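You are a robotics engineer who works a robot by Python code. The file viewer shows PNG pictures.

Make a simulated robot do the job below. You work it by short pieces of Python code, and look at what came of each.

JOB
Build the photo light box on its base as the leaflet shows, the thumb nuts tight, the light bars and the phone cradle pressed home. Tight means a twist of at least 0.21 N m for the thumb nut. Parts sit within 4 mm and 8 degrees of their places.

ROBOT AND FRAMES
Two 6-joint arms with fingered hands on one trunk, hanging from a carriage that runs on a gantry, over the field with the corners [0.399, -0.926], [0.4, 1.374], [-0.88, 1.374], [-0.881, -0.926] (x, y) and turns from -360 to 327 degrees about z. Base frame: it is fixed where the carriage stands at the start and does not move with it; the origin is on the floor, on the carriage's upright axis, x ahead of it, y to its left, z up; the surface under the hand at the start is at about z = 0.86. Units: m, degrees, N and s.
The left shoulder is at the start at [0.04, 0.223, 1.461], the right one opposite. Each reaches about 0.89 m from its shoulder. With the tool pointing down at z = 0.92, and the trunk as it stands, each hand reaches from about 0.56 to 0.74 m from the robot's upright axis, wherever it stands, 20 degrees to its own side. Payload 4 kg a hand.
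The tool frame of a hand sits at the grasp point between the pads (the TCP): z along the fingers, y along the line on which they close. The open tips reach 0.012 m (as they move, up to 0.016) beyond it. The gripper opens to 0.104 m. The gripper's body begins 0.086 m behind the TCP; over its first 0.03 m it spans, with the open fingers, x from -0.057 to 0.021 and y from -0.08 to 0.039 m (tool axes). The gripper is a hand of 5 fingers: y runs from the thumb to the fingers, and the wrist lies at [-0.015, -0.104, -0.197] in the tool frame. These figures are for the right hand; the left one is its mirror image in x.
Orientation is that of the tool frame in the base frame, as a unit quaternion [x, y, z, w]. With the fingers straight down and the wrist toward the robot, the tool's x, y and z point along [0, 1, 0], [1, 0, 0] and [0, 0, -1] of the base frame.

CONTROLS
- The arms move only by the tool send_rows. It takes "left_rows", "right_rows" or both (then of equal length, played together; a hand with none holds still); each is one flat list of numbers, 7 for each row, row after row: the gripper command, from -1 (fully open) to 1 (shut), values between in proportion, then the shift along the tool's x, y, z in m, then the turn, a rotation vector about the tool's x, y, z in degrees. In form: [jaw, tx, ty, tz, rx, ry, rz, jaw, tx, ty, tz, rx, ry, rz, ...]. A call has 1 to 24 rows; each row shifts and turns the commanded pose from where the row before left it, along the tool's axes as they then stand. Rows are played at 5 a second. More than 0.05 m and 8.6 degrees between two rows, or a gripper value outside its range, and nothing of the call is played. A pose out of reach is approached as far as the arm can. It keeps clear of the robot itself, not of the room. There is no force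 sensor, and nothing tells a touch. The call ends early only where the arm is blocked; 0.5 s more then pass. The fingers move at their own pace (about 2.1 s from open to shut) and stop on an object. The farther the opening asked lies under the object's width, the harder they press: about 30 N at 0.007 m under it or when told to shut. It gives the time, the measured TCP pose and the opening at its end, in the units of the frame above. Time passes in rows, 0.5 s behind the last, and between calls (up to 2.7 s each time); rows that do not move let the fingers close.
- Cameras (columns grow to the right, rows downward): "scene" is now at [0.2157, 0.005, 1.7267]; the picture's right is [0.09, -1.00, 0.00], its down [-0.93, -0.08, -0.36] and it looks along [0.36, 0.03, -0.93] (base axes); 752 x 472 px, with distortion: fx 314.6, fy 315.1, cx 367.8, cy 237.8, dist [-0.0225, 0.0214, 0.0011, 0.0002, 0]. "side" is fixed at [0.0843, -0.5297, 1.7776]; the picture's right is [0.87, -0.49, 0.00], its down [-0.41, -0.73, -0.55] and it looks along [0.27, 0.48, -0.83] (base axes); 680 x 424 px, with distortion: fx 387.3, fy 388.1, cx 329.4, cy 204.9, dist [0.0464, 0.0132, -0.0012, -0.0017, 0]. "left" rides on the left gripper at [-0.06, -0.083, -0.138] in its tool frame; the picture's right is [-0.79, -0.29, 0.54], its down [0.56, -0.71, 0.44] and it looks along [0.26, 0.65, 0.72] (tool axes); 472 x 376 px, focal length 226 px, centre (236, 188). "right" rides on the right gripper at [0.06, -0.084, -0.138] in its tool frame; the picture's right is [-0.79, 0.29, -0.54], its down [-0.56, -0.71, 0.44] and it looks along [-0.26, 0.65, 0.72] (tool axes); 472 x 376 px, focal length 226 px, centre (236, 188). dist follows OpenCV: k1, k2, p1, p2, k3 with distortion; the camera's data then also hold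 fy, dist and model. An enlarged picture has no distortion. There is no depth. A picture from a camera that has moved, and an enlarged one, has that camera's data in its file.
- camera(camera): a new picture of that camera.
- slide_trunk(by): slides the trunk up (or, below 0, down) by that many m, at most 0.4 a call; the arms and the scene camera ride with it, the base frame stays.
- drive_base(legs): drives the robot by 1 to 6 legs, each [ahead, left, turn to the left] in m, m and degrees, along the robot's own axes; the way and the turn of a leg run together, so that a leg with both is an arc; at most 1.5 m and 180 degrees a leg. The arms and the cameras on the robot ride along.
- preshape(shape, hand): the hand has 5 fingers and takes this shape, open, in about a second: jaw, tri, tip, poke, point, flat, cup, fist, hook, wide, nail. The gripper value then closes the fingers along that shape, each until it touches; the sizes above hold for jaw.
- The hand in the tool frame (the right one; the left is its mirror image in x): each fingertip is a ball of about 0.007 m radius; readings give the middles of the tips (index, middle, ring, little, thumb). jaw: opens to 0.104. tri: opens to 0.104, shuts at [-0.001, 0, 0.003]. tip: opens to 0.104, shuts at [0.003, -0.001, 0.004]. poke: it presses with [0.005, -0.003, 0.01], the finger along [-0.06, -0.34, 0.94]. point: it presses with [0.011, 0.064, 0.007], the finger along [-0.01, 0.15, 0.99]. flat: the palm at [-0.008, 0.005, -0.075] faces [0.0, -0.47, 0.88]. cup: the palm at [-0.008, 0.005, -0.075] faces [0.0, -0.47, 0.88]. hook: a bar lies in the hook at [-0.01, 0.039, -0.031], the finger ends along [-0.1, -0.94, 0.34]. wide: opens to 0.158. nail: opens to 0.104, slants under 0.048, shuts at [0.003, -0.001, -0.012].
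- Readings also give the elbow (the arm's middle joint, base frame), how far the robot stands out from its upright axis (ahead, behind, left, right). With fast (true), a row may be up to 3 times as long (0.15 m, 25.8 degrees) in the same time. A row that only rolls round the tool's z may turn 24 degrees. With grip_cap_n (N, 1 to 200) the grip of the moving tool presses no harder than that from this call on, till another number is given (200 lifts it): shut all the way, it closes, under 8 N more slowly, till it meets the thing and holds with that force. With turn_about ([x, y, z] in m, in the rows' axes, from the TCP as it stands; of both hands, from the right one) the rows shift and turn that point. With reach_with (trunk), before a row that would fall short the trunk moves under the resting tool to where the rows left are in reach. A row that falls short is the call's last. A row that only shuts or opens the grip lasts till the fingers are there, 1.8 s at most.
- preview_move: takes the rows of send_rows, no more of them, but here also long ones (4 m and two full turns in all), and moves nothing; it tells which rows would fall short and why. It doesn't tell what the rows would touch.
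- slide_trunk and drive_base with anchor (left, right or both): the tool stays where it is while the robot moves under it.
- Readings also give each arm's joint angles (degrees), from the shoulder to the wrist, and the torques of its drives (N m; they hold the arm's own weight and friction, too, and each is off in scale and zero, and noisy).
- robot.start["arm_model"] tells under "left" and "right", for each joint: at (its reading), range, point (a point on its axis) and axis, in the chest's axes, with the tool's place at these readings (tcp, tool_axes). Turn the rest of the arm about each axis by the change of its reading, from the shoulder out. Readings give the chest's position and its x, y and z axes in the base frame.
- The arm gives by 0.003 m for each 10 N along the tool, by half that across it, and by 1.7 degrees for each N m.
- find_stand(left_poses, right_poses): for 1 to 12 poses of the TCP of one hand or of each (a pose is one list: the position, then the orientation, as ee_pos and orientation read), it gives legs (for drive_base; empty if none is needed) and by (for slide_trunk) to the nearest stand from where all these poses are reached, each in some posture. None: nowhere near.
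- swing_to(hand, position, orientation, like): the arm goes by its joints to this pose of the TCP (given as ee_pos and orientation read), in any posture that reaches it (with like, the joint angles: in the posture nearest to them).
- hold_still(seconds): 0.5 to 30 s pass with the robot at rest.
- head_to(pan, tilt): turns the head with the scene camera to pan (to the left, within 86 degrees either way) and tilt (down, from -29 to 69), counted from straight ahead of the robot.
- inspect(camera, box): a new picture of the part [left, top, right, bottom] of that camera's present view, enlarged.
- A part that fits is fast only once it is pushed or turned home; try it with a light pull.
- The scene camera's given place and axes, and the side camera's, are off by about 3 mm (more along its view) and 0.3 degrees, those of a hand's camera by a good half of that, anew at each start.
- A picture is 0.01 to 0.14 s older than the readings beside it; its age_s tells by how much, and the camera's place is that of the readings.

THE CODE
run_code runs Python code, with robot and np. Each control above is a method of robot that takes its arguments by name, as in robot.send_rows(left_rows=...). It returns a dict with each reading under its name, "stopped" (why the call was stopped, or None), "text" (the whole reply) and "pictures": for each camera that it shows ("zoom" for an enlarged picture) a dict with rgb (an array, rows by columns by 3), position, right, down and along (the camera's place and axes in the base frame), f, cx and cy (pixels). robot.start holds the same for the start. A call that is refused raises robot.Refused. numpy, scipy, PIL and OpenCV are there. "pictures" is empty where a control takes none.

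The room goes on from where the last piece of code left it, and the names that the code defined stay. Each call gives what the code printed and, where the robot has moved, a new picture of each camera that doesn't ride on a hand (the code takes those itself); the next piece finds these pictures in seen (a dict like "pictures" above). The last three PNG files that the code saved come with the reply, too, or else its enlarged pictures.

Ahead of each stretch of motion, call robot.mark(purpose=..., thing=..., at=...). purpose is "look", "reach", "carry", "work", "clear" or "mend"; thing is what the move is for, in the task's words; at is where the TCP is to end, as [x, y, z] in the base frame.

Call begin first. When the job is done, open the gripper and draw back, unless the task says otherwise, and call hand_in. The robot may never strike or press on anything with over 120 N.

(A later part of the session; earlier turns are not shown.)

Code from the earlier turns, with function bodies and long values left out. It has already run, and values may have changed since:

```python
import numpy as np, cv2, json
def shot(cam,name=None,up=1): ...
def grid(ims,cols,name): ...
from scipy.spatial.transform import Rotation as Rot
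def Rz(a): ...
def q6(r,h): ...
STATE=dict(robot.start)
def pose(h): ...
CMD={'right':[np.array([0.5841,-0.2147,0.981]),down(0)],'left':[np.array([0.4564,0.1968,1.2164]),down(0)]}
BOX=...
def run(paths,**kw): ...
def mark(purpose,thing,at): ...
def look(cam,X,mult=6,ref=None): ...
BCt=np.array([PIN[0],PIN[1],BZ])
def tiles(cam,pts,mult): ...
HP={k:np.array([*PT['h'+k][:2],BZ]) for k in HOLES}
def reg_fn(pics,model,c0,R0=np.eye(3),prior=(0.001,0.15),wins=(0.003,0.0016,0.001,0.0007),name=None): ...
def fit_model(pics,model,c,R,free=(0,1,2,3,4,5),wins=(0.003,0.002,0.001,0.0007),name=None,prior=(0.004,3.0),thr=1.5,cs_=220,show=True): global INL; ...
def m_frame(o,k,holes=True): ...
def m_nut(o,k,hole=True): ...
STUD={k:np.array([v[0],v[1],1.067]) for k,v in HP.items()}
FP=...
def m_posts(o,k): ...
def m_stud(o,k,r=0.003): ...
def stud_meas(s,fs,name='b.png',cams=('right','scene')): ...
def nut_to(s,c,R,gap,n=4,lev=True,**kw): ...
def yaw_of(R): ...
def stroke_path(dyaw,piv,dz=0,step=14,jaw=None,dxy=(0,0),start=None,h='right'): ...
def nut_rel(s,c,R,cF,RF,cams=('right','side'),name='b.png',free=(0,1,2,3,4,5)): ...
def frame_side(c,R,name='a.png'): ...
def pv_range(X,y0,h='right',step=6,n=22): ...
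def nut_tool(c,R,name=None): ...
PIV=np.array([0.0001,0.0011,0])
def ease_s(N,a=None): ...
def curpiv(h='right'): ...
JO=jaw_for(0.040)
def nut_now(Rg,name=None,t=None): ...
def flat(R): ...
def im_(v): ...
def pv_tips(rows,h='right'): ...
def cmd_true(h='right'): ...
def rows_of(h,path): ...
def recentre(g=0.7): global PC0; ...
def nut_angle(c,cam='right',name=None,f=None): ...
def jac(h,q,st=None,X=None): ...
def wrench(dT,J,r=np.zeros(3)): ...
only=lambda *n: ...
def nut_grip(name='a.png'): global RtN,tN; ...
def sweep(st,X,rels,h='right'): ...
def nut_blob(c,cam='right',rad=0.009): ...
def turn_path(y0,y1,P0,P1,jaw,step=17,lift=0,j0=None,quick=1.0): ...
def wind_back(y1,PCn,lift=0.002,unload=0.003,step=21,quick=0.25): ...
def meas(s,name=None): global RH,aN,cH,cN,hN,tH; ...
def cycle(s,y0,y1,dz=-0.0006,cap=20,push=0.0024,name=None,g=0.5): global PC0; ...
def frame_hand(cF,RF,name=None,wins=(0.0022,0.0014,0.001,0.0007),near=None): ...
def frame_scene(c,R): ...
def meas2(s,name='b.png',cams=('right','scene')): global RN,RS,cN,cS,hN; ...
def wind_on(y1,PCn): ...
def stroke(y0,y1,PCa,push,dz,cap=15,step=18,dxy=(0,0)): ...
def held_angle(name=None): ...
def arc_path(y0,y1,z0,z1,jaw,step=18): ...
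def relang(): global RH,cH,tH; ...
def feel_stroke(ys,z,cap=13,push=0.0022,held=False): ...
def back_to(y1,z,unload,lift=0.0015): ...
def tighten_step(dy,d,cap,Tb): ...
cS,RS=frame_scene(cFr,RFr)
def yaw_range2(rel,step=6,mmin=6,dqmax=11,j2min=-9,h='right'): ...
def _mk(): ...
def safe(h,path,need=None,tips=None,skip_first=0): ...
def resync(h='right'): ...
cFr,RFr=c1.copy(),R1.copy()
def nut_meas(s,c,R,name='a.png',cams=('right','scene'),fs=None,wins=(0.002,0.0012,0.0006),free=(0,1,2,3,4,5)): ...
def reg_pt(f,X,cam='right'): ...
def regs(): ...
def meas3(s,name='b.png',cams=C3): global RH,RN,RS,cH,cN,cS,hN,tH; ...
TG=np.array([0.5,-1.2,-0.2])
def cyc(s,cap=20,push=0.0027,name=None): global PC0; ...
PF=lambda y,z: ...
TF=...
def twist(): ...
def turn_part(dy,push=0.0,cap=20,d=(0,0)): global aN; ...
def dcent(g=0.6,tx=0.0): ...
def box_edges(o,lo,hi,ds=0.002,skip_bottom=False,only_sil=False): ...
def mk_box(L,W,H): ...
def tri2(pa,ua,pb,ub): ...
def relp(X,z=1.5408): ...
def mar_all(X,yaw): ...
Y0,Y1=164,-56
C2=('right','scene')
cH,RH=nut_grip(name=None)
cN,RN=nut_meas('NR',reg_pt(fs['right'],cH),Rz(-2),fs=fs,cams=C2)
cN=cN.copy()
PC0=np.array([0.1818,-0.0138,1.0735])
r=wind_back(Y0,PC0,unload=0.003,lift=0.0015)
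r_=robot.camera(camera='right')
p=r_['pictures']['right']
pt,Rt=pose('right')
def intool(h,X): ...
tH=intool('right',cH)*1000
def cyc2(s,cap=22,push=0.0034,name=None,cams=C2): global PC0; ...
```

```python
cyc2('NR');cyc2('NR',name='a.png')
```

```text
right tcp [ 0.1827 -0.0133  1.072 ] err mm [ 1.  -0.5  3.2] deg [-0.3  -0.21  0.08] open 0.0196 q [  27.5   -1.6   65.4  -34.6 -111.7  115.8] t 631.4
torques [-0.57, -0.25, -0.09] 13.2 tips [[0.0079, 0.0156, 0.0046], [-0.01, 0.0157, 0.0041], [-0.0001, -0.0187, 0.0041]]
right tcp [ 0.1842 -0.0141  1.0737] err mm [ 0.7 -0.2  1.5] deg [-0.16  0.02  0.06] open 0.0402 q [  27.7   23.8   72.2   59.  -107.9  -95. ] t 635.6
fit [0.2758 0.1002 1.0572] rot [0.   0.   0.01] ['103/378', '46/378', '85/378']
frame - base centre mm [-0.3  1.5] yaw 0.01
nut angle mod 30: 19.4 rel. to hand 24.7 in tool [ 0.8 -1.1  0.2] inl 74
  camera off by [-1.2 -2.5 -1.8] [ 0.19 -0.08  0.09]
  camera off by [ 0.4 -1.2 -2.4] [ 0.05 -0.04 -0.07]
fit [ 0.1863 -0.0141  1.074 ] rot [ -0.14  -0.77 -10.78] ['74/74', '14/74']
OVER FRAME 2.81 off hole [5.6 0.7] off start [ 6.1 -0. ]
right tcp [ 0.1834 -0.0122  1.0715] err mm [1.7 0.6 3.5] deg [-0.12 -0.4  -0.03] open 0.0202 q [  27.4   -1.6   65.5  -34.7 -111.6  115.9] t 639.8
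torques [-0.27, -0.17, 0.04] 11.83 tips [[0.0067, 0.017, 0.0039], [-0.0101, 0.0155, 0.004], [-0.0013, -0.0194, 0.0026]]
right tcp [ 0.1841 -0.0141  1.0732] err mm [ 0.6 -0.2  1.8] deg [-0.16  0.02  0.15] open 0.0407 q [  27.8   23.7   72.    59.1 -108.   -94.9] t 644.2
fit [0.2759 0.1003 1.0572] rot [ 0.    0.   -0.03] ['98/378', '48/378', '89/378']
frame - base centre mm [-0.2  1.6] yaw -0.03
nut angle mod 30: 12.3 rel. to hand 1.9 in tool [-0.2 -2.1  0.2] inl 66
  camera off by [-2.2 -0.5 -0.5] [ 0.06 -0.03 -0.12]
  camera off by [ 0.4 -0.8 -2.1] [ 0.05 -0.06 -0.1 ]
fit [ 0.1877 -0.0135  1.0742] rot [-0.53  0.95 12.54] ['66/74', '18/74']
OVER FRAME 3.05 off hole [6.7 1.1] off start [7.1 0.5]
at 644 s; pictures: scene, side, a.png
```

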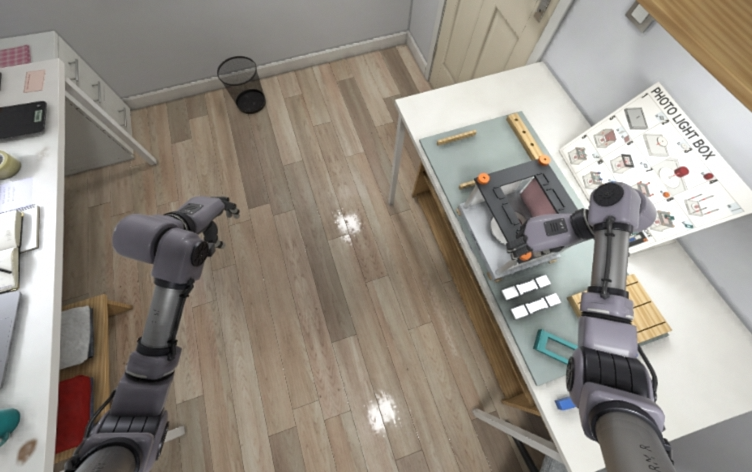

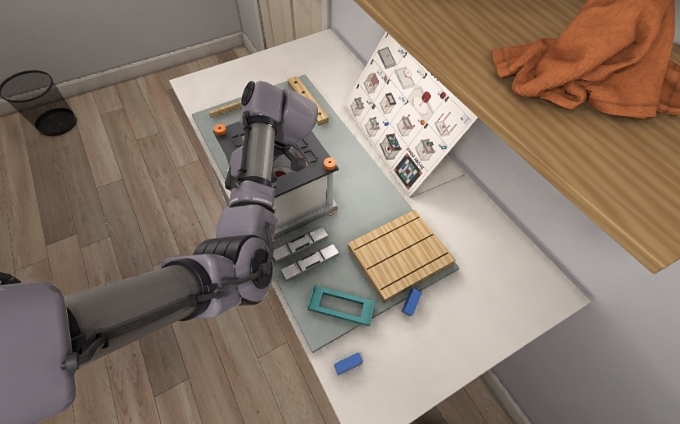

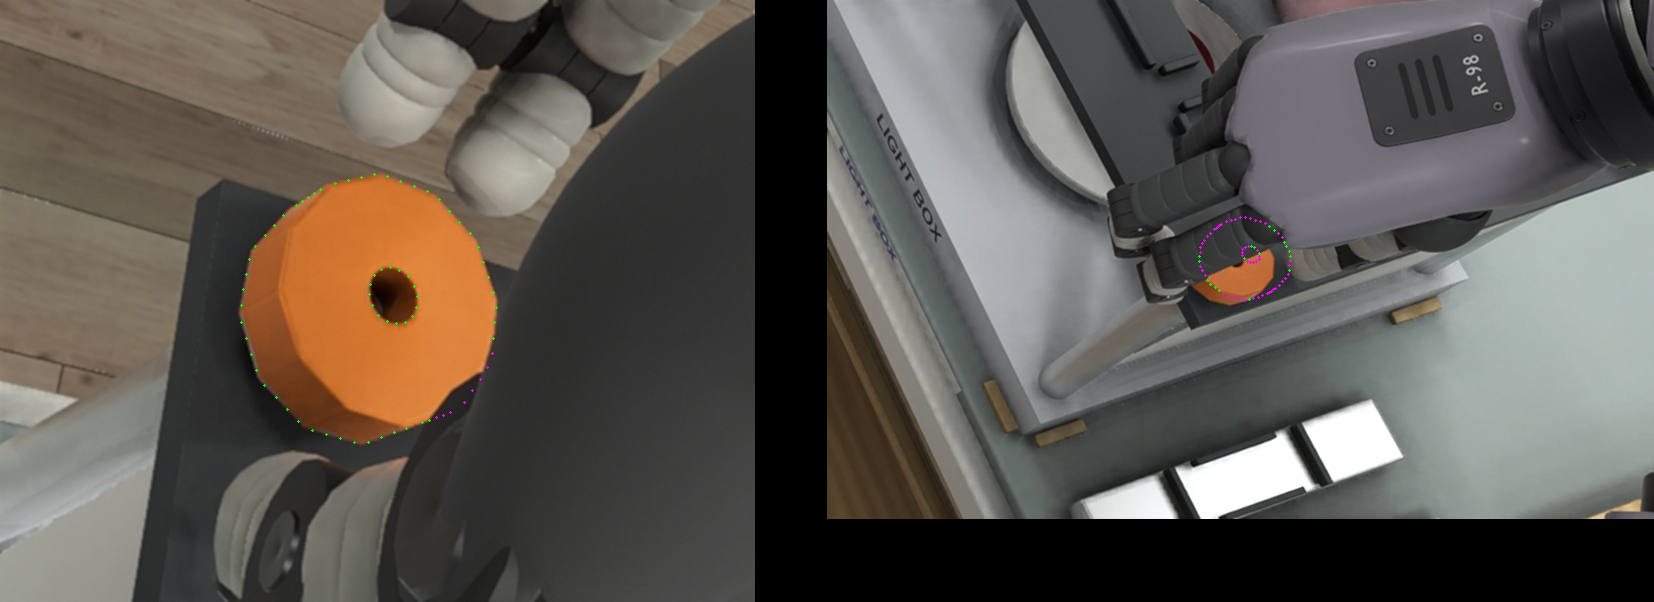

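```python
def shiftp(p,b):
    q_=dict(p);q_['position']=p['position']-np.array(b);return q_
def reg_hand(T,cS,RS,biases,model=None,wins=(0.002,0.0014,0.001,0.0007),prior=(0.0015,0.1),name=None):
    model=model or (lambda o,k:m_frame(o,k,False));best=None
    for b in biases:
        b=np.array(b)/1000;cb,Rb=fit_model([shiftp(p,b) for p in T],model,cS,RS,wins=wins,prior=prior,show=False)
        if best is None or INL>best[0]:best=(INL,b,cb,Rb)
    n,b,cb,Rb=best;dR=RS@Rb.T
    if name:fit_model([shiftp(p,b) for p in T],model,cb,Rb,wins=wins[-1:],prior=prior,show=False,name=name)
    print('  hand camera off by',((cb+b-cS)*1000).round(1),np.degrees(Rot.from_matrix(dR).as_rotvec()).round(2),'inl',n)
    def f(p):
        q_=dict(p);q_['position']=cS+dR@(p['position']-b-cb)
        for k in('right','down','along'):q_[k]=dR@p[k]
        return q_
    return f
def meas4(s,name='b.png',cams=C2,biases=((2.8,-1.8,0),(1.5,-1,0),(3.5,-1,1),(2,-2.5,-1))):
    global cN,RN,hN,cS,RS,tH,cH,RH
    cS,RS=cFr,RFr
    cH,RH=held_angle();tH=intool('right',cH)*1000;pics=[]
    for cam in cams:
        T=tiles(cam,[STUD[s]-[0,0,0.01]]+FP,2.5 if cam=='right' else 6)
        if cam=='right':f=reg_hand(T,cS,RS,biases);c0=reg_pt(f,cH)
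        else:f=reg_fn(T,lambda o,k:m_frame(o,k,False),cS,RS,wins=(0.004,0.0025,0.0016,0.001,0.0007),prior=(0.0015,0.03))
        pics.append(f(look(cam,cH-[0,0,0.003],4 if cam=='right' else 6)))
    cN,RN=fit_model(pics,m_nut,c0,flat(RH),wins=(0.002,0.0012,0.0006),prior=(0.003,3),name=name)
    b=cN-RN[:,2]*0.014;hN=b[2]-cS[2];hole=np.r_[np.sign(HP[s][:2]-BCt[:2])*[0.095,0.115],0]
    print('OVER FRAME',round(hN*1000,2),'off hole',((RS.T@(b-cS)-hole)[:2]*1000).round(1))
meas4('NR',name='a.png');print(PC0)
```

```text
nut angle mod 30: 12.4 rel. to hand 1.7 in tool [-0.1 -2.2  0.1] inl 66
  hand camera off by [ 2.9 -0.2 -0.5] [ 0.07 -0.03 -0.19] inl 74
  camera off by [-0.1 -0.5 -2. ] [ 0.06 -0.05 -0.16]
fit [ 0.182  -0.0132  1.0733] rot [ 0.03  0.99 12.17] ['68/74', '41/74']
OVER FRAME 2.06 off hole [0.6 1.6]
[ 0.1824 -0.0137  1.0714]
at 644 s; pictures: a.png
```

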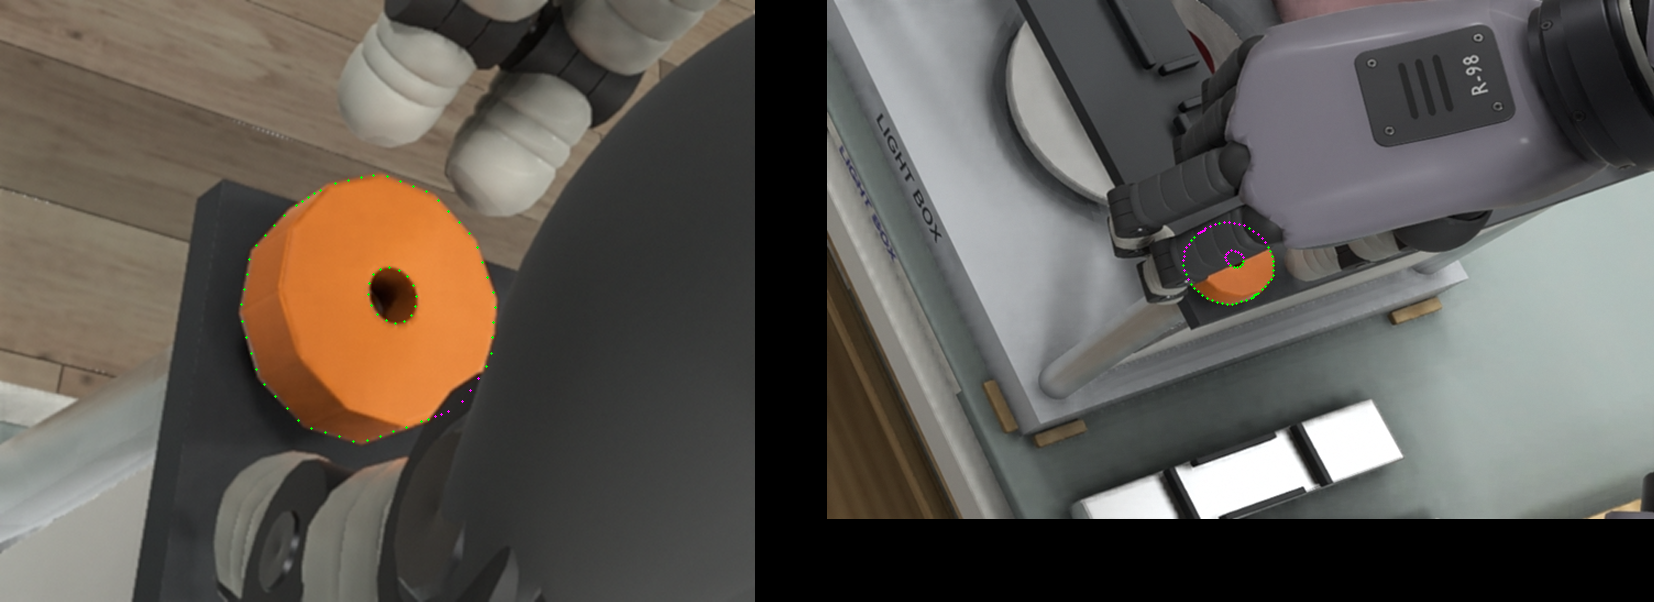

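```python
def cyc2(s,cap=22,push=0.0034,name=None,cams=C2):
    global PC0
    PC0[2]+=0.6*(TG[2]-tH[2])/1000
    r=stroke(Y0,Y1,PC0,push,-0.0006,cap=cap,step=19);PC0[2]-=0.0006;assert not r['stopped']
    r=wind_back(Y0,PC0,unload=push,lift=0.0015);assert not r['stopped'];print(STATE['right_joint torques']);meas4(s,name=name,cams=cams)
cyc2('NR',cap=20,name='a.png')
```

```text
right tcp [ 0.1838 -0.013   1.0706] err mm [ 2.1 -0.2  3.4] deg [-0.12 -0.4   0.19] open 0.0214 q [  27.5   -1.6   65.2  -34.6 -111.5  115.8] t 648.4
torques [-0.27, 0.03, 0.04] 11.99 tips [[0.0063, 0.0186, 0.0042], [-0.01, 0.0185, 0.0029], [-0.0001, -0.0189, 0.0027]]
right tcp [ 0.1843 -0.0128  1.0725] err mm [0.8 1.1 1.9] deg [ 0.16 -0.02  0.15] open 0.0404 q [  27.7   23.7   72.    58.9 -107.7  -95.3] t 652.5
[13.84, 6.32, -0.19, 6.39, 0.03, -0.12, 0.0]
nut angle mod 30: 9.3 rel. to hand 4.9 in tool [ 1.6 -2.4  0.2] inl 74
  hand camera off by [ 2.4 -0.4 -0.7] [-0.1   0.02 -0.57] inl 75
  camera off by [ 0.  -0.8 -2.2] [ 0.05 -0.05 -0.16]
fit [ 0.1813 -0.0136  1.0727] rot [0.09 0.63 8.49] ['74/74', '43/74']
OVER FRAME 1.53 off hole [-0.1  1.2]
at 652 s; pictures: scene, side, a.png
```

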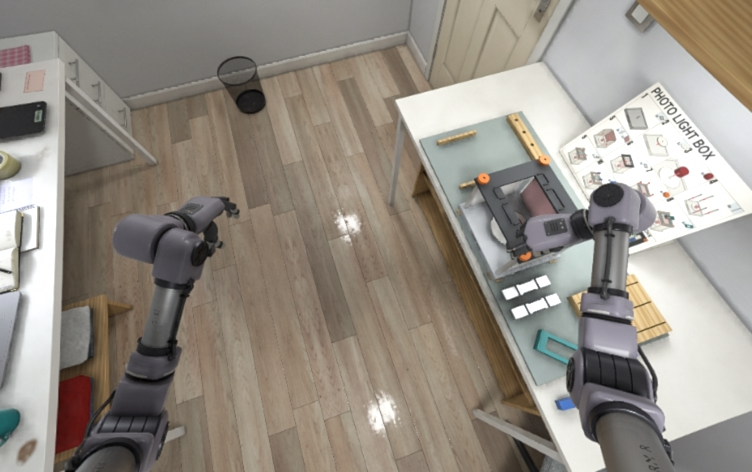

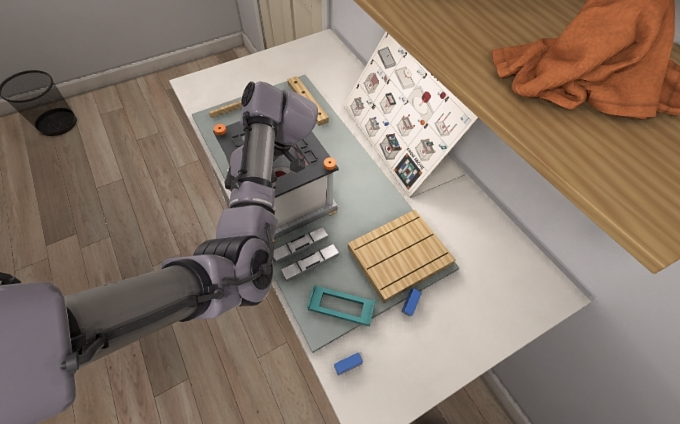

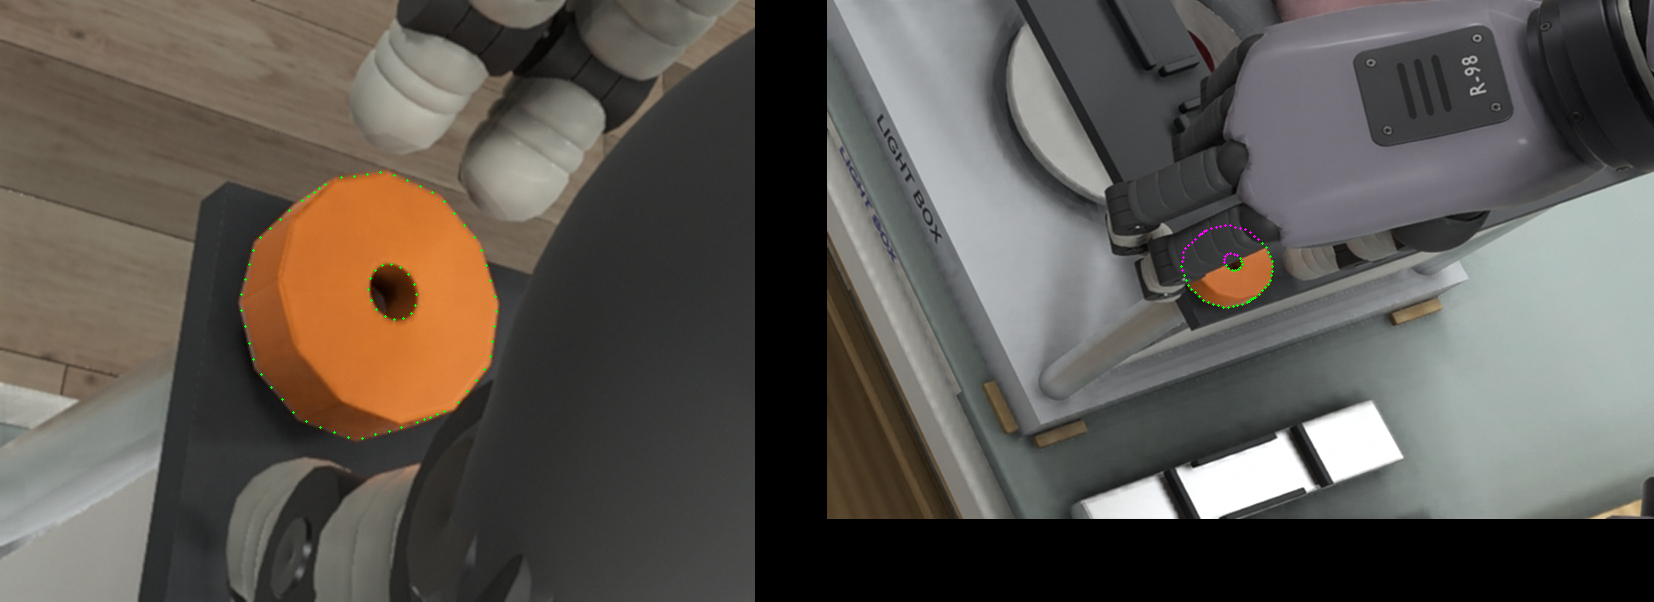

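```python
PF=lambda y,z:np.array([0.1823,-0.0139,z])
ZP=PC0[2]-0.0002
yb,ZP,hit=feel_stroke([164,109,54,-1,-56],ZP,cap=15,push=0.003);print(yb,ZP,hit)
```

```text
nut angle mod 30: 9.1 rel. to hand 5.0 in tool [ 1.7 -2.4  0.2] inl 74
right tcp [ 0.1828 -0.0147  1.07  ] err mm [0.  0.2 2.8] deg [-0.23 -0.04  0.11] open 0.0222 q [  7.   28.7  97.4  52.4 -74.7 -39.3] t 654.8
nut angle mod 30: 19.5 rel. to hand 29.6 in tool [ 2.1 -2.4 -1.9] inl 57
  at 109 lag 5.4 T [8.96, 7.25, -0.33, 5.16, -0.17, 0.35, -0.05] thumb [-0.0006, -0.0192, 0.0026]
right tcp [ 0.1817 -0.0146  1.0701] err mm [-0.   0.2  3. ] deg [ 0.11 -0.04 -0.  ] open 0.0221 q [  0.9  12.7 104.3   3.  -69.   16.3] t 656.3
nut angle mod 30: 24.5 rel. to hand 29.5 in tool [ 1.9 -2.  -2. ] inl 59
  at 54 lag 0.2 T [8.38, 3.1, -0.02, 6.37, -0.59, 0.4, 0.0] thumb [-0.0006, -0.0192, 0.0026]
right tcp [ 0.1816 -0.013   1.0703] err mm [0.4 1.  3.4] deg [-0.32  0.16  0.19] open 0.0224 q [ 10.5  -1.3  89.6 -35.2 -85.3  65.6] t 657.8
nut angle mod 30: 3.2 rel. to hand 26.0 in tool [ 1.  -2.3 -2.1] inl 61
  at -1 lag 3.5 T [10.89, -0.22, -0.11, 5.57, -0.78, 0.64, 0.08] thumb [-0.0025, -0.0187, 0.0015]
-1 1.0699196333091932 True
at 658 s; pictures: scene, side, 3931_zoom.png, 3936_zoom.png, 3938_zoom.png
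```

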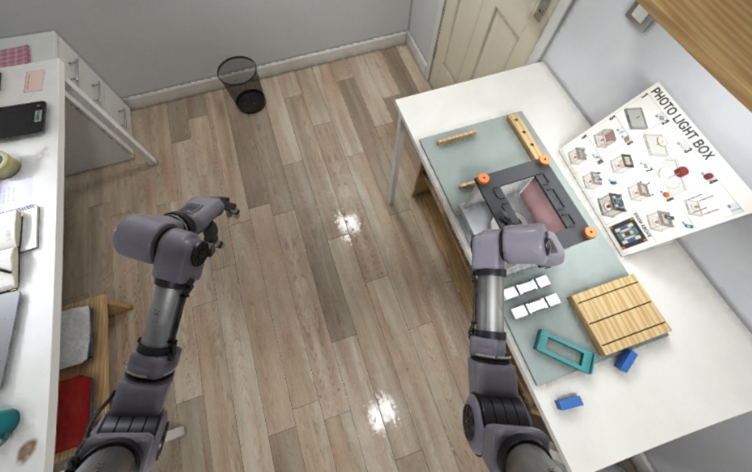

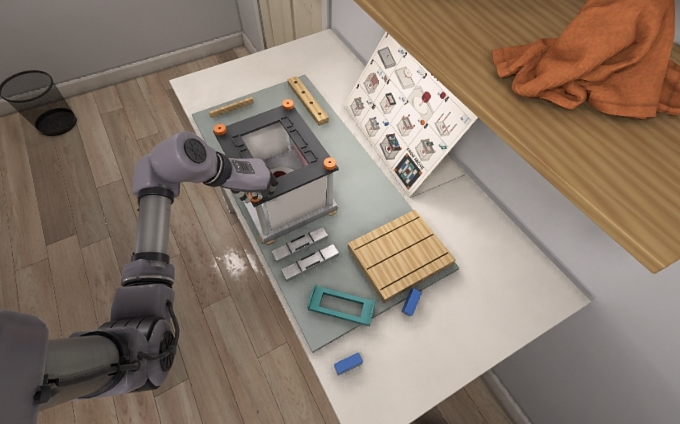

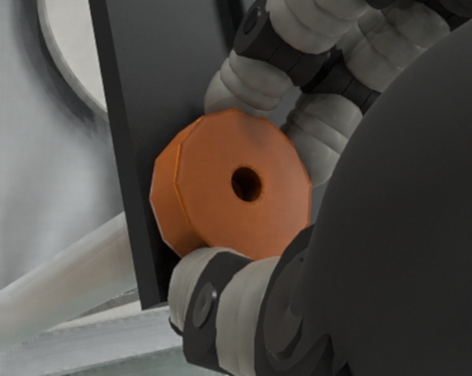

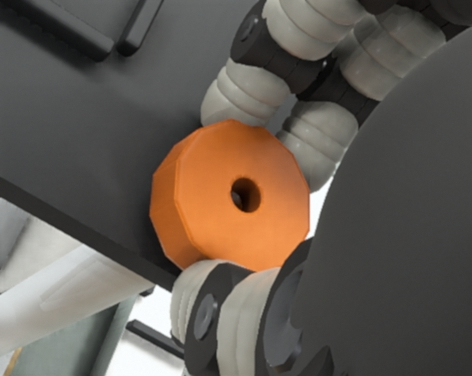

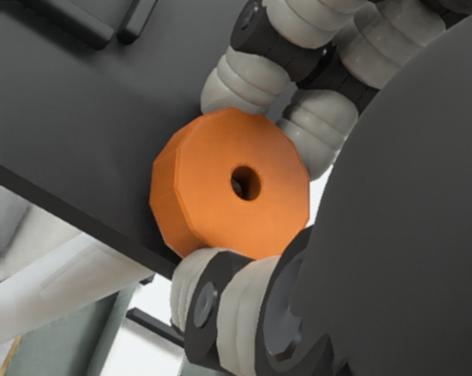

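```python
TF_NL=TF.copy()
TF=np.array([[164,11.8,6.3,-0.2,5.5,0.0,-0.15,0],[109,8.96,7.25,-0.2,5.3,-0.2,0.35,0],[54,8.4,3.1,-0.1,6.2,-0.6,0.4,0],[-1,10.9,-0.2,-0.1,5.6,-0.75,0.3,0],[-56,12.6,-0.1,-0.2,4.8,-0.45,-0.2,0]])
CAP=[15];aN=relang()
W=turn_part(28,cap=20,d=dcent())
```

```text
nut angle mod 30: 3.2 rel. to hand 25.9 in tool [ 1.  -2.3 -2. ] inl 61
right tcp [ 0.1814 -0.0126  1.0701] err mm [0.1 0.3 3.2] deg [-0.27  0.24  0.18] open 0.0217 q [ 18.7  -2.8  77.7 -40.  -99.   90.8] t 659.3
nut angle mod 30: 5.5 rel. to hand 25.7 in tool [ 1.1 -1.9 -2.1] inl 58
  lag 0.3 of 28 T [13.86, 1.3, -0.4, 5.76, -0.79, 1.24, 0.33] tips [[0.0067, 0.0184, 0.0031], [-0.0095, 0.0156, 0.0028], [-0.0023, -0.0192, 0.0032]]
force [ 4.8  3.9 -1.1] twist -0.121 +- 0.073
at 659 s; pictures: scene, side, 3945_zoom.png, 3950_zoom.png, 3952_zoom.png
```

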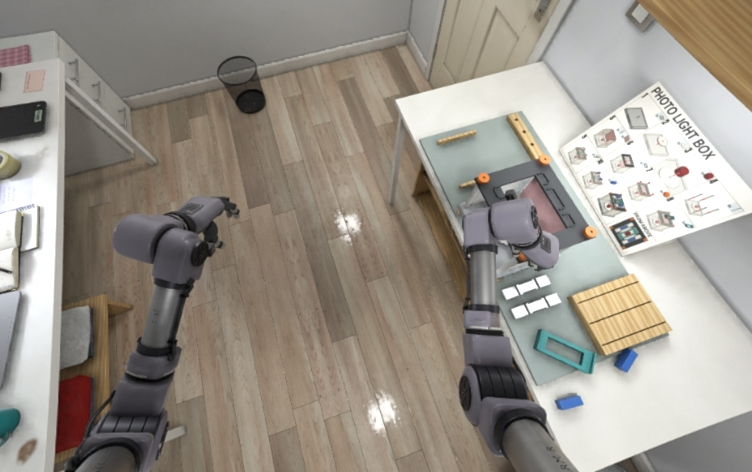

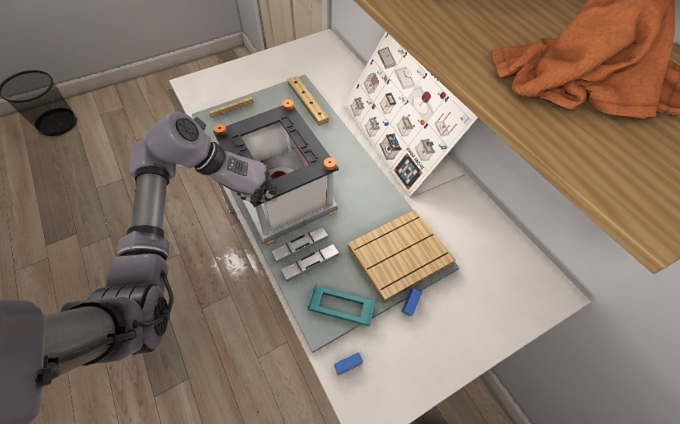

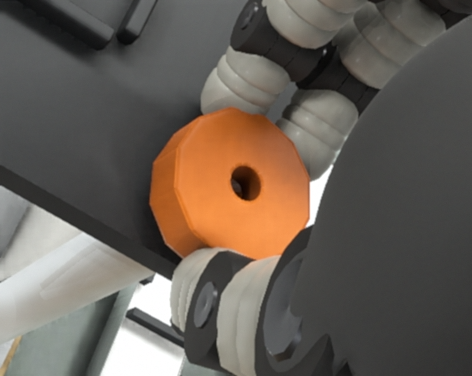

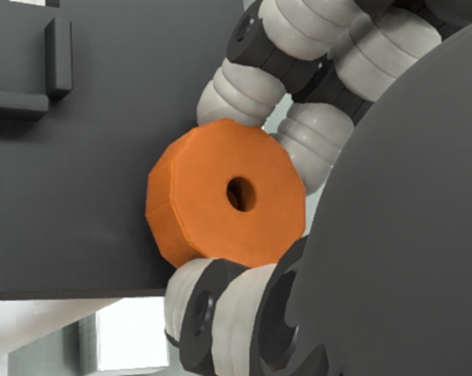

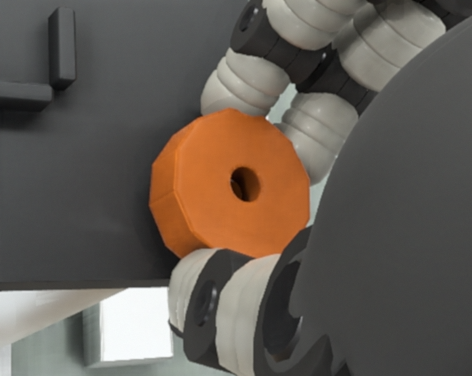

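```python
W=turn_part(27,cap=24,d=(-0.6,-0.5))
```

```text
right tcp [ 0.1815 -0.0121  1.0694] err mm [0.5 0.8 2.5] deg [-0.11 -0.03  0.19] open 0.0208 q [  27.2   -1.7   65.4  -34.5 -111.4  115.9] t 660.6
nut angle mod 30: 15.7 rel. to hand 18.5 in tool [ 0.1 -1.3 -1.3] inl 53
  lag 7.1 of 27 T [13.59, 1.06, -0.36, 6.13, -1.0, -0.51, 0.19] tips [[0.0066, 0.0177, 0.0039], [-0.01, 0.0167, 0.0037], [-0.0006, -0.0177, 0.0022]]
force [ 0.4 -0.7  3.3] twist -0.193 +- 0.075
at 661 s; pictures: scene, side, 3958_zoom.png, 3960_zoom.png
```

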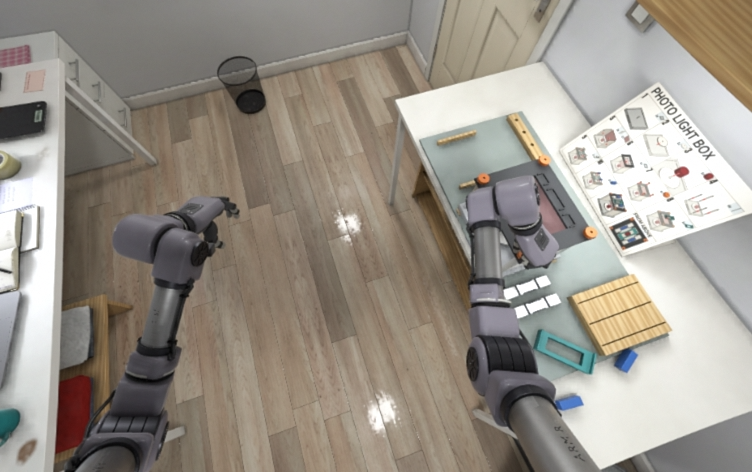

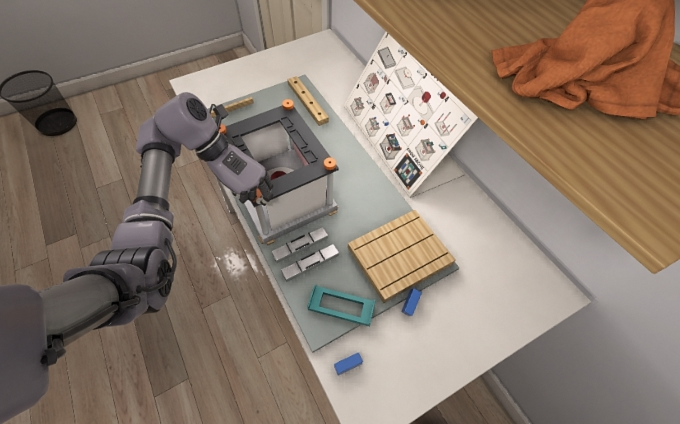

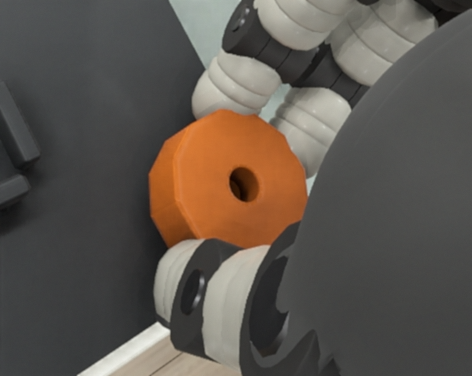

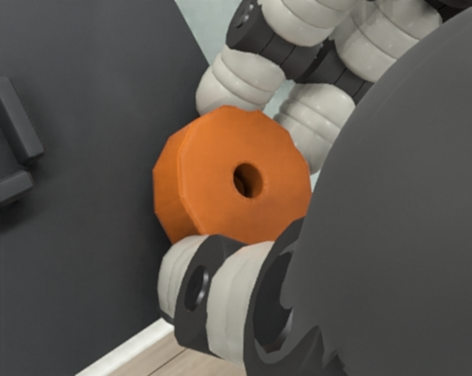

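```python
PCn=np.array([0.1821,-0.0141,1.0696])
r=wind_back(108,PCn,unload=0.003,lift=0.0012);assert not r['stopped'];Tfree108=STATE['right_joint torques'];print(Tfree108)
meas4('NR',name='a.png',biases=((2.8,-1.8,0),(1.5,-2.5,0),(0.5,-3,-0.5),(2,-1,-1)))
```

```text
right tcp [ 0.1824 -0.0143  1.0723] err mm [-0.1  0.8  2.7] deg [ 0.24 -0.08  0.06] open 0.0409 q [  6.2  29.   98.4  52.1 -73.8 -38. ] t 664.3
[10.3, 8.37, -0.17, 6.17, -0.22, 0.49, 0.07]
nut angle mod 30: 18.0 rel. to hand 0.1 in tool [ 1.3 -1.6 -0.1] inl 68
  hand camera off by [ 0.1 -2.8 -2.2] [ 0.12  0.14 -0.16] inl 143
  camera off by [-0.1 -0.9 -2.3] [ 0.07 -0.04 -0.21]
fit [ 0.18   -0.0134  1.0721] rot [  0.33  -0.47 -12.64] ['72/74', '70/74']
OVER FRAME 0.92 off hole [-1.1  1.5]
at 664 s; pictures: scene, side, a.png
```

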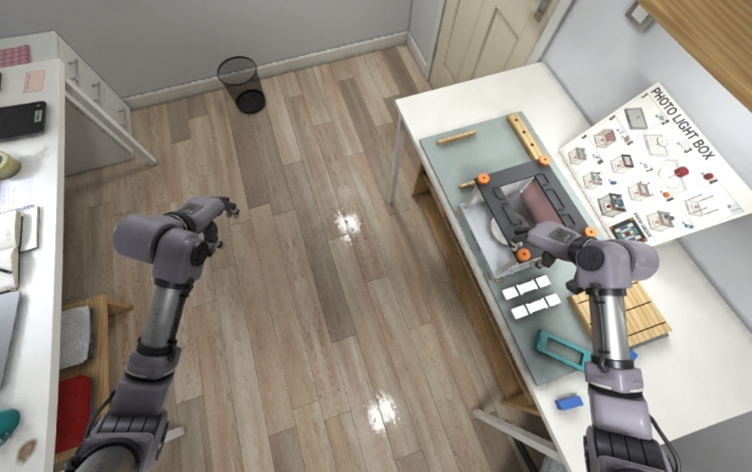

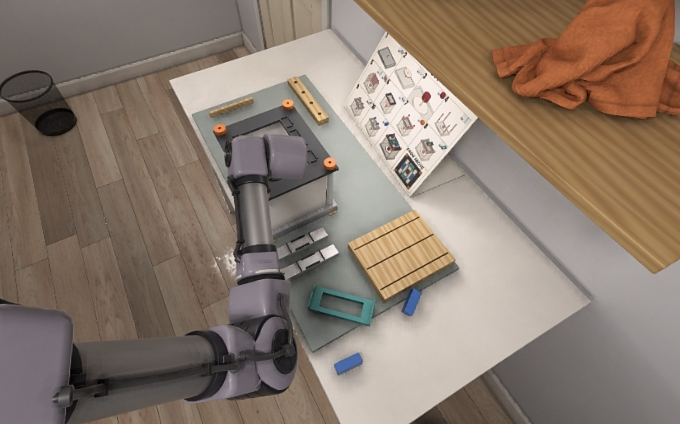

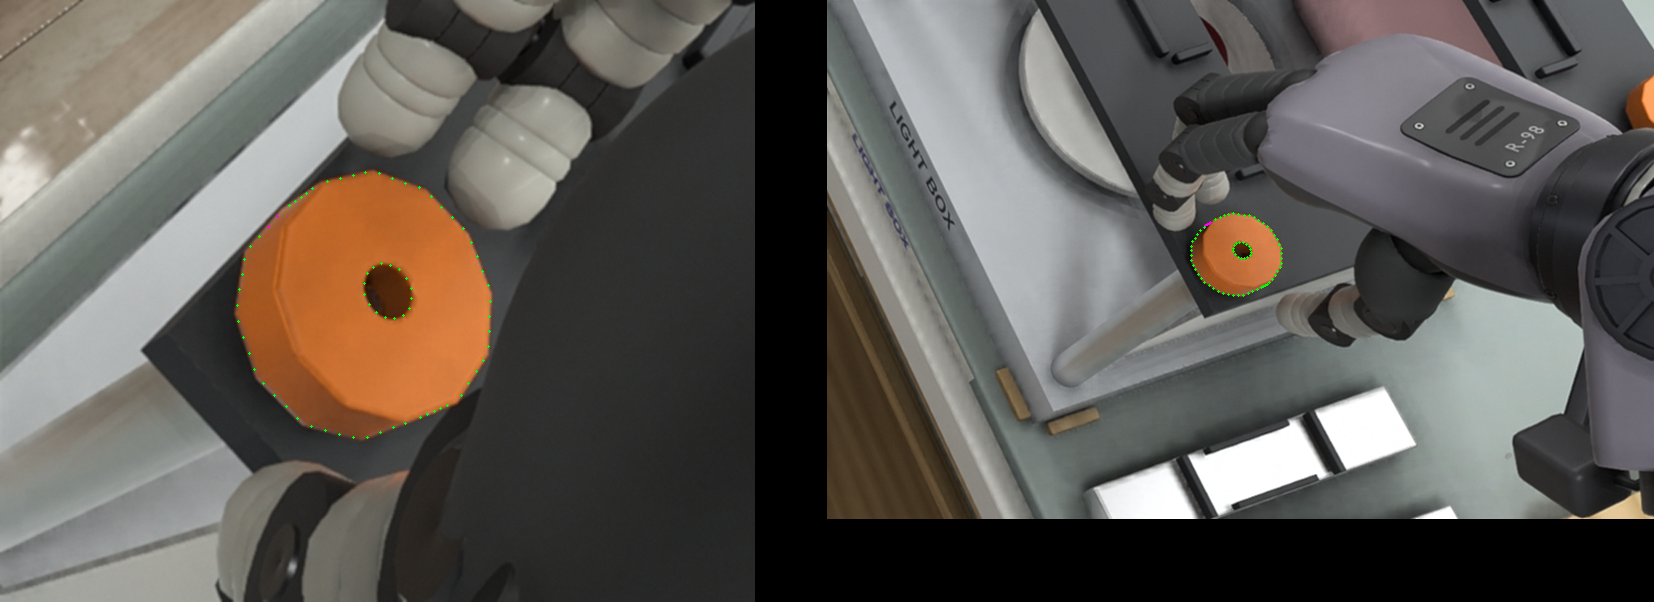

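```python
p0,R0_=CMD['right'];p1=p0+R0_@np.array([0.0005,0,0])-[0,0,0.0012]
tp=turn_path(108,78,p1+R0_@PIV,p1+R0_@PIV-[0,0,0.0016],1.0,step=10,quick=0.4)
pa=[(p1,R0_,JO),(p1,R0_,1.0)]+tp
aN=0.1;CAP=[26];mark('work','thumb nut',pa[-1][0]);r=run({'right':pa},grip_cap_n=26)
a=relang();print('lag',round((aN-a+15)%30-15,1),STATE['right_joint torques'],np.array(STATE['right_fingertips'])[[0,1,4]].tolist());aN=a;twist()
```

```text
right tcp [ 0.18   -0.0141  1.0692] err mm [-1.5  1.3  2.4] deg [0.   0.   0.41] open 0.0199 q [  1.1  21.5 104.3  26.6 -67.7  -6.8] t 666.9
nut angle mod 30: 5.5 rel. to hand 12.9 in tool [-0.1 -2.8 -3.2] inl 60
lag -12.8 [8.03, 7.64, -0.23, 5.69, -1.8, 0.6, -0.02] [[0.0069, 0.0169, 0.004], [-0.0101, 0.0171, 0.0036], [-0.0041, -0.0187, 0.002]]
force [ 5.1 -1.9  0.9] twist -0.237 +- 0.077
at 667 s; pictures: scene, side, 3991_zoom.png, 3993_zoom.png
```

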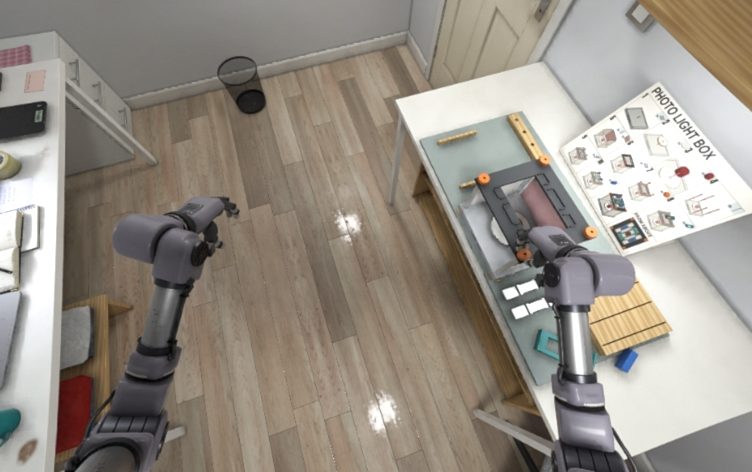

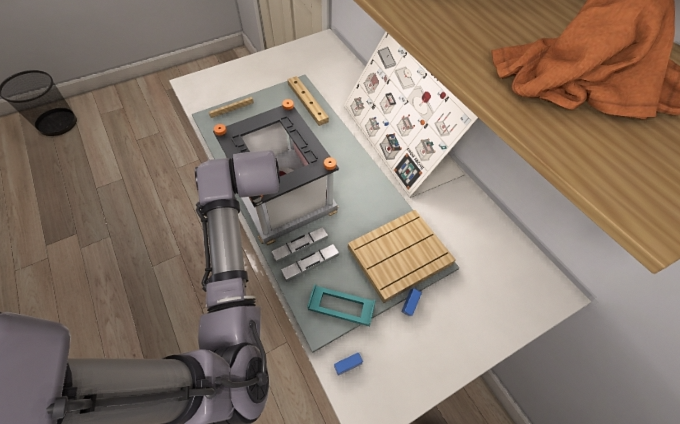

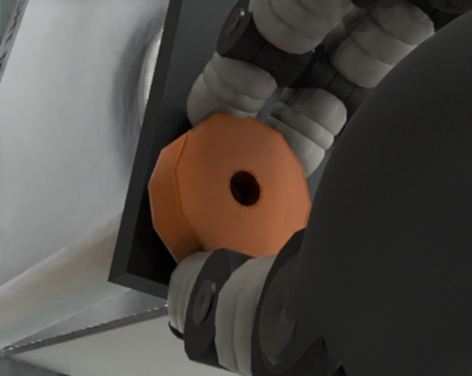

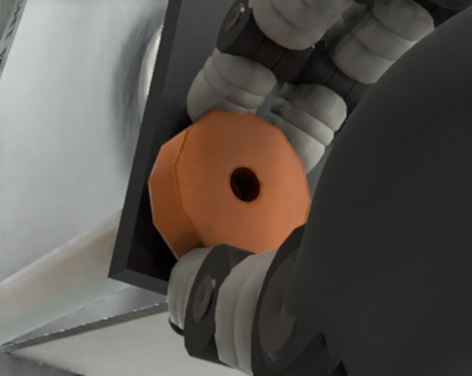

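```python
W=turn_part(16,cap=30,d=(-0.7,0.3))
```

```text
right tcp [ 0.1801 -0.0144  1.0693] err mm [-0.4  0.6  2.5] deg [-0.08  0.14  0.46] open 0.0183 q [  0.7  15.8 104.8  11.2 -68.4   8.6] t 668.5
nut angle mod 30: 17.3 rel. to hand 15.2 in tool [-0.1 -2.5 -2.1] inl 60
  lag -2.3 of 16 T [7.52, 5.52, 0.31, 5.85, -1.35, -0.11, 0.15] tips [[0.008, 0.0183, 0.0046], [-0.0101, 0.0171, 0.0036], [-0.0014, -0.0173, 0.0014]]
force [ 1.6 -3.8  1.4] twist -0.355 +- 0.075
at 668 s; pictures: scene, side, 3999_zoom.png, 4001_zoom.png
```

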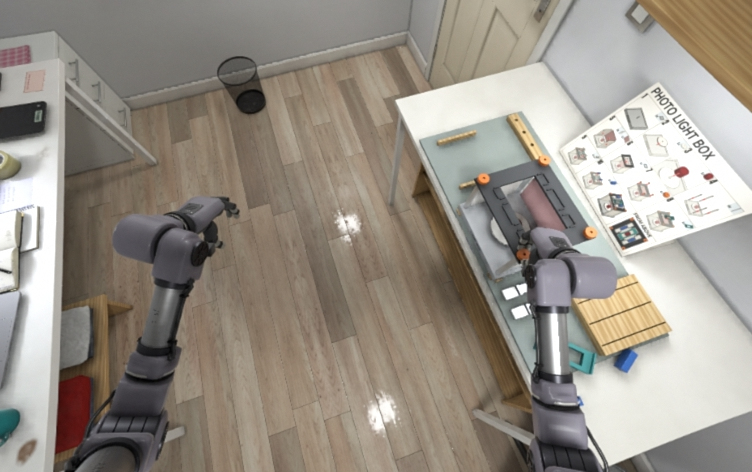

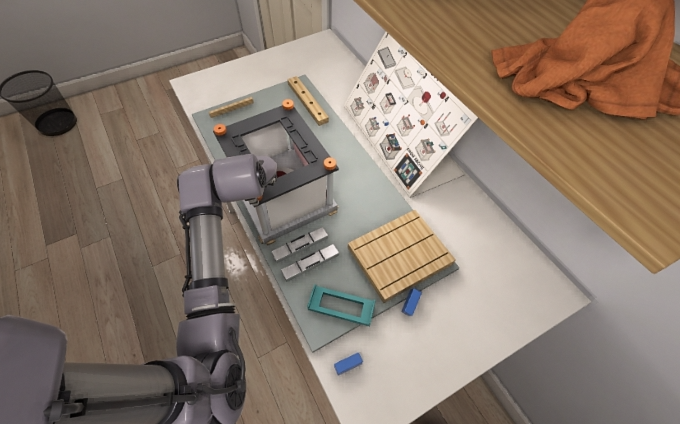

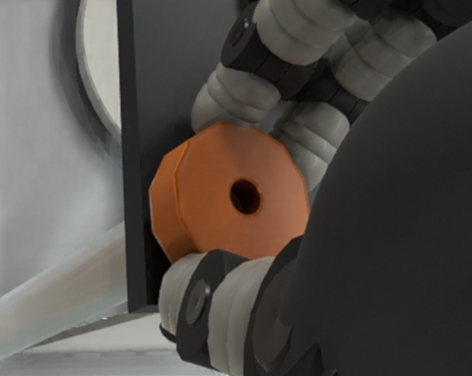

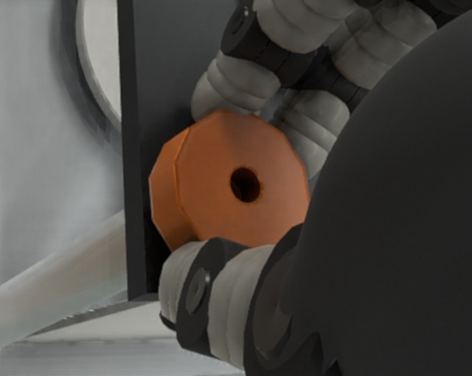

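```python
W=turn_part(11,cap=30,d=(-0.2,0.4));Tload=np.array(STATE['right_joint torques']);qload=q6(STATE,'right');tload=tH.copy()
```

```text
right tcp [ 0.1801 -0.0137  1.0693] err mm [-0.   0.8  2.5] deg [-0.14  0.29  0.72] open 0.0183 q [  1.4  11.6 103.7   0.8 -69.8  18.3] t 669.5
nut angle mod 30: 5.3 rel. to hand 16.4 in tool [-0.4 -3.  -2.7] inl 53
  lag -1.3 of 11 T [7.61, 2.91, -0.13, 6.25, -0.75, 0.28, 0.28] tips [[0.0071, 0.0168, 0.0036], [-0.0101, 0.0171, 0.0036], [0.0009, -0.0181, 0.0035]]
force [-0.3 -0.7  0.2] twist -0.364 +- 0.074
at 670 s; pictures: scene, side, 4007_zoom.png, 4009_zoom.png
```

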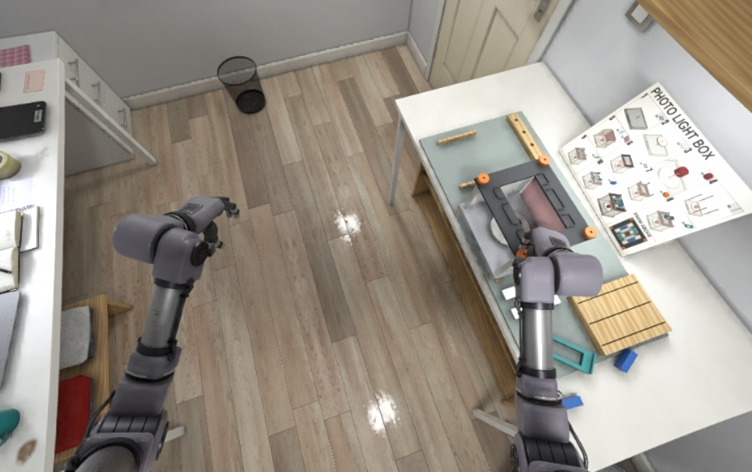

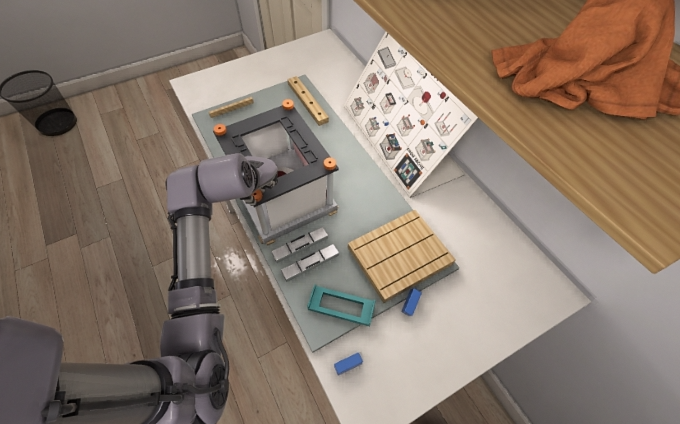

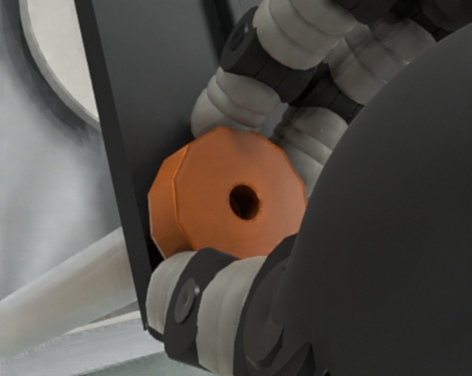

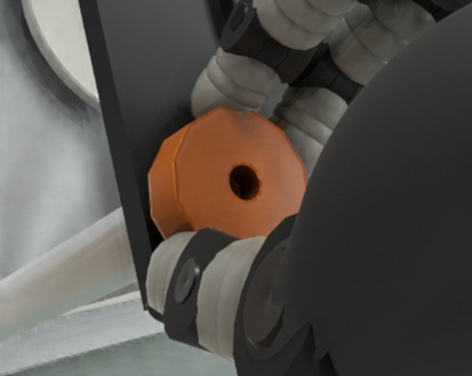

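```python
p0,R0_=CMD['right'];p1=p0+[0,0,0.0028]
mark('clear','thumb nut',p1+[0,0,0.04]);r=run({'right':[(p0+[0,0,0.0015],Rz(3)@R0_,1.0),(p1,Rz(5)@R0_,JO)]},grip_cap_n=15)
Tf=np.array(STATE['right_joint torques']);print(Tf);J,_=jac('right',qload);wrench(Tload-Tf,J,pose('right')[1]@(tload*[1,1,0]+[-1,2.2,3])/1000)
meas4('NR',name=None,biases=((1.5,-2.5,0),(0.5,-3,-0.5),(0,-2.8,-2)))
BOX['nutNR']=([0.164,-0.030,1.057],[0.196,0.003,1.073])
T=tiles('right',[STUD['NR']-[0,0,0.01]]+FP,2.5);fh=reg_hand(T,cFr,RFr,((1.5,-2.5,0),(0.5,-3,-0.5),(0,-2.8,-2)))
pr=shot('right');ims=[]
PS=[]
for X in([0.208,0.034,1.06],[0.208,0.07,1.06],[0.208,0.13,1.06],[0.208,0.166,1.06]):
    p=fh(look('right',np.array(X),5));PS.append(p);ims.append(cv2.resize(p['rgb'],None,fx=1.6,fy=1.6,interpolation=cv2.INTER_CUBIC))
grid(ims,2,'a.png')
```

```text
right tcp [ 0.1791 -0.0132  1.0716] err mm [-1.   1.3  2. ] deg [-0.4   0.24  0.03] open 0.0234 q [  1.2  13.1 104.4   4.8 -69.5  14.3] t 670.4
[ 9.08  3.22  0.13  7.77 -0.72  0.68  0.14]
force [ 0.7 -0.4 -3.3] twist -0.247 +- 0.074
nut angle mod 30: 6.0 rel. to hand 20.0 in tool [-0.6 -2.1 -1.8] inl 55
  hand camera off by [-0.2 -1.  -0.3] [ 0.27  0.19 -0.04] inl 414
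  camera off by [-0.1 -0.8 -2.2] [ 0.08 -0.03 -0.2 ]
fit [ 0.1846 -0.0127  1.0645] rot [ 2.16 -1.07  7.71] ['34/74', '45/74']
OVER FRAME -6.72 off hole [3.6 2.7]
  hand camera off by [-0.1 -0.9 -0.3] [ 0.27  0.19 -0.04] inl 418
at 671 s; pictures: scene, side, a.png
```

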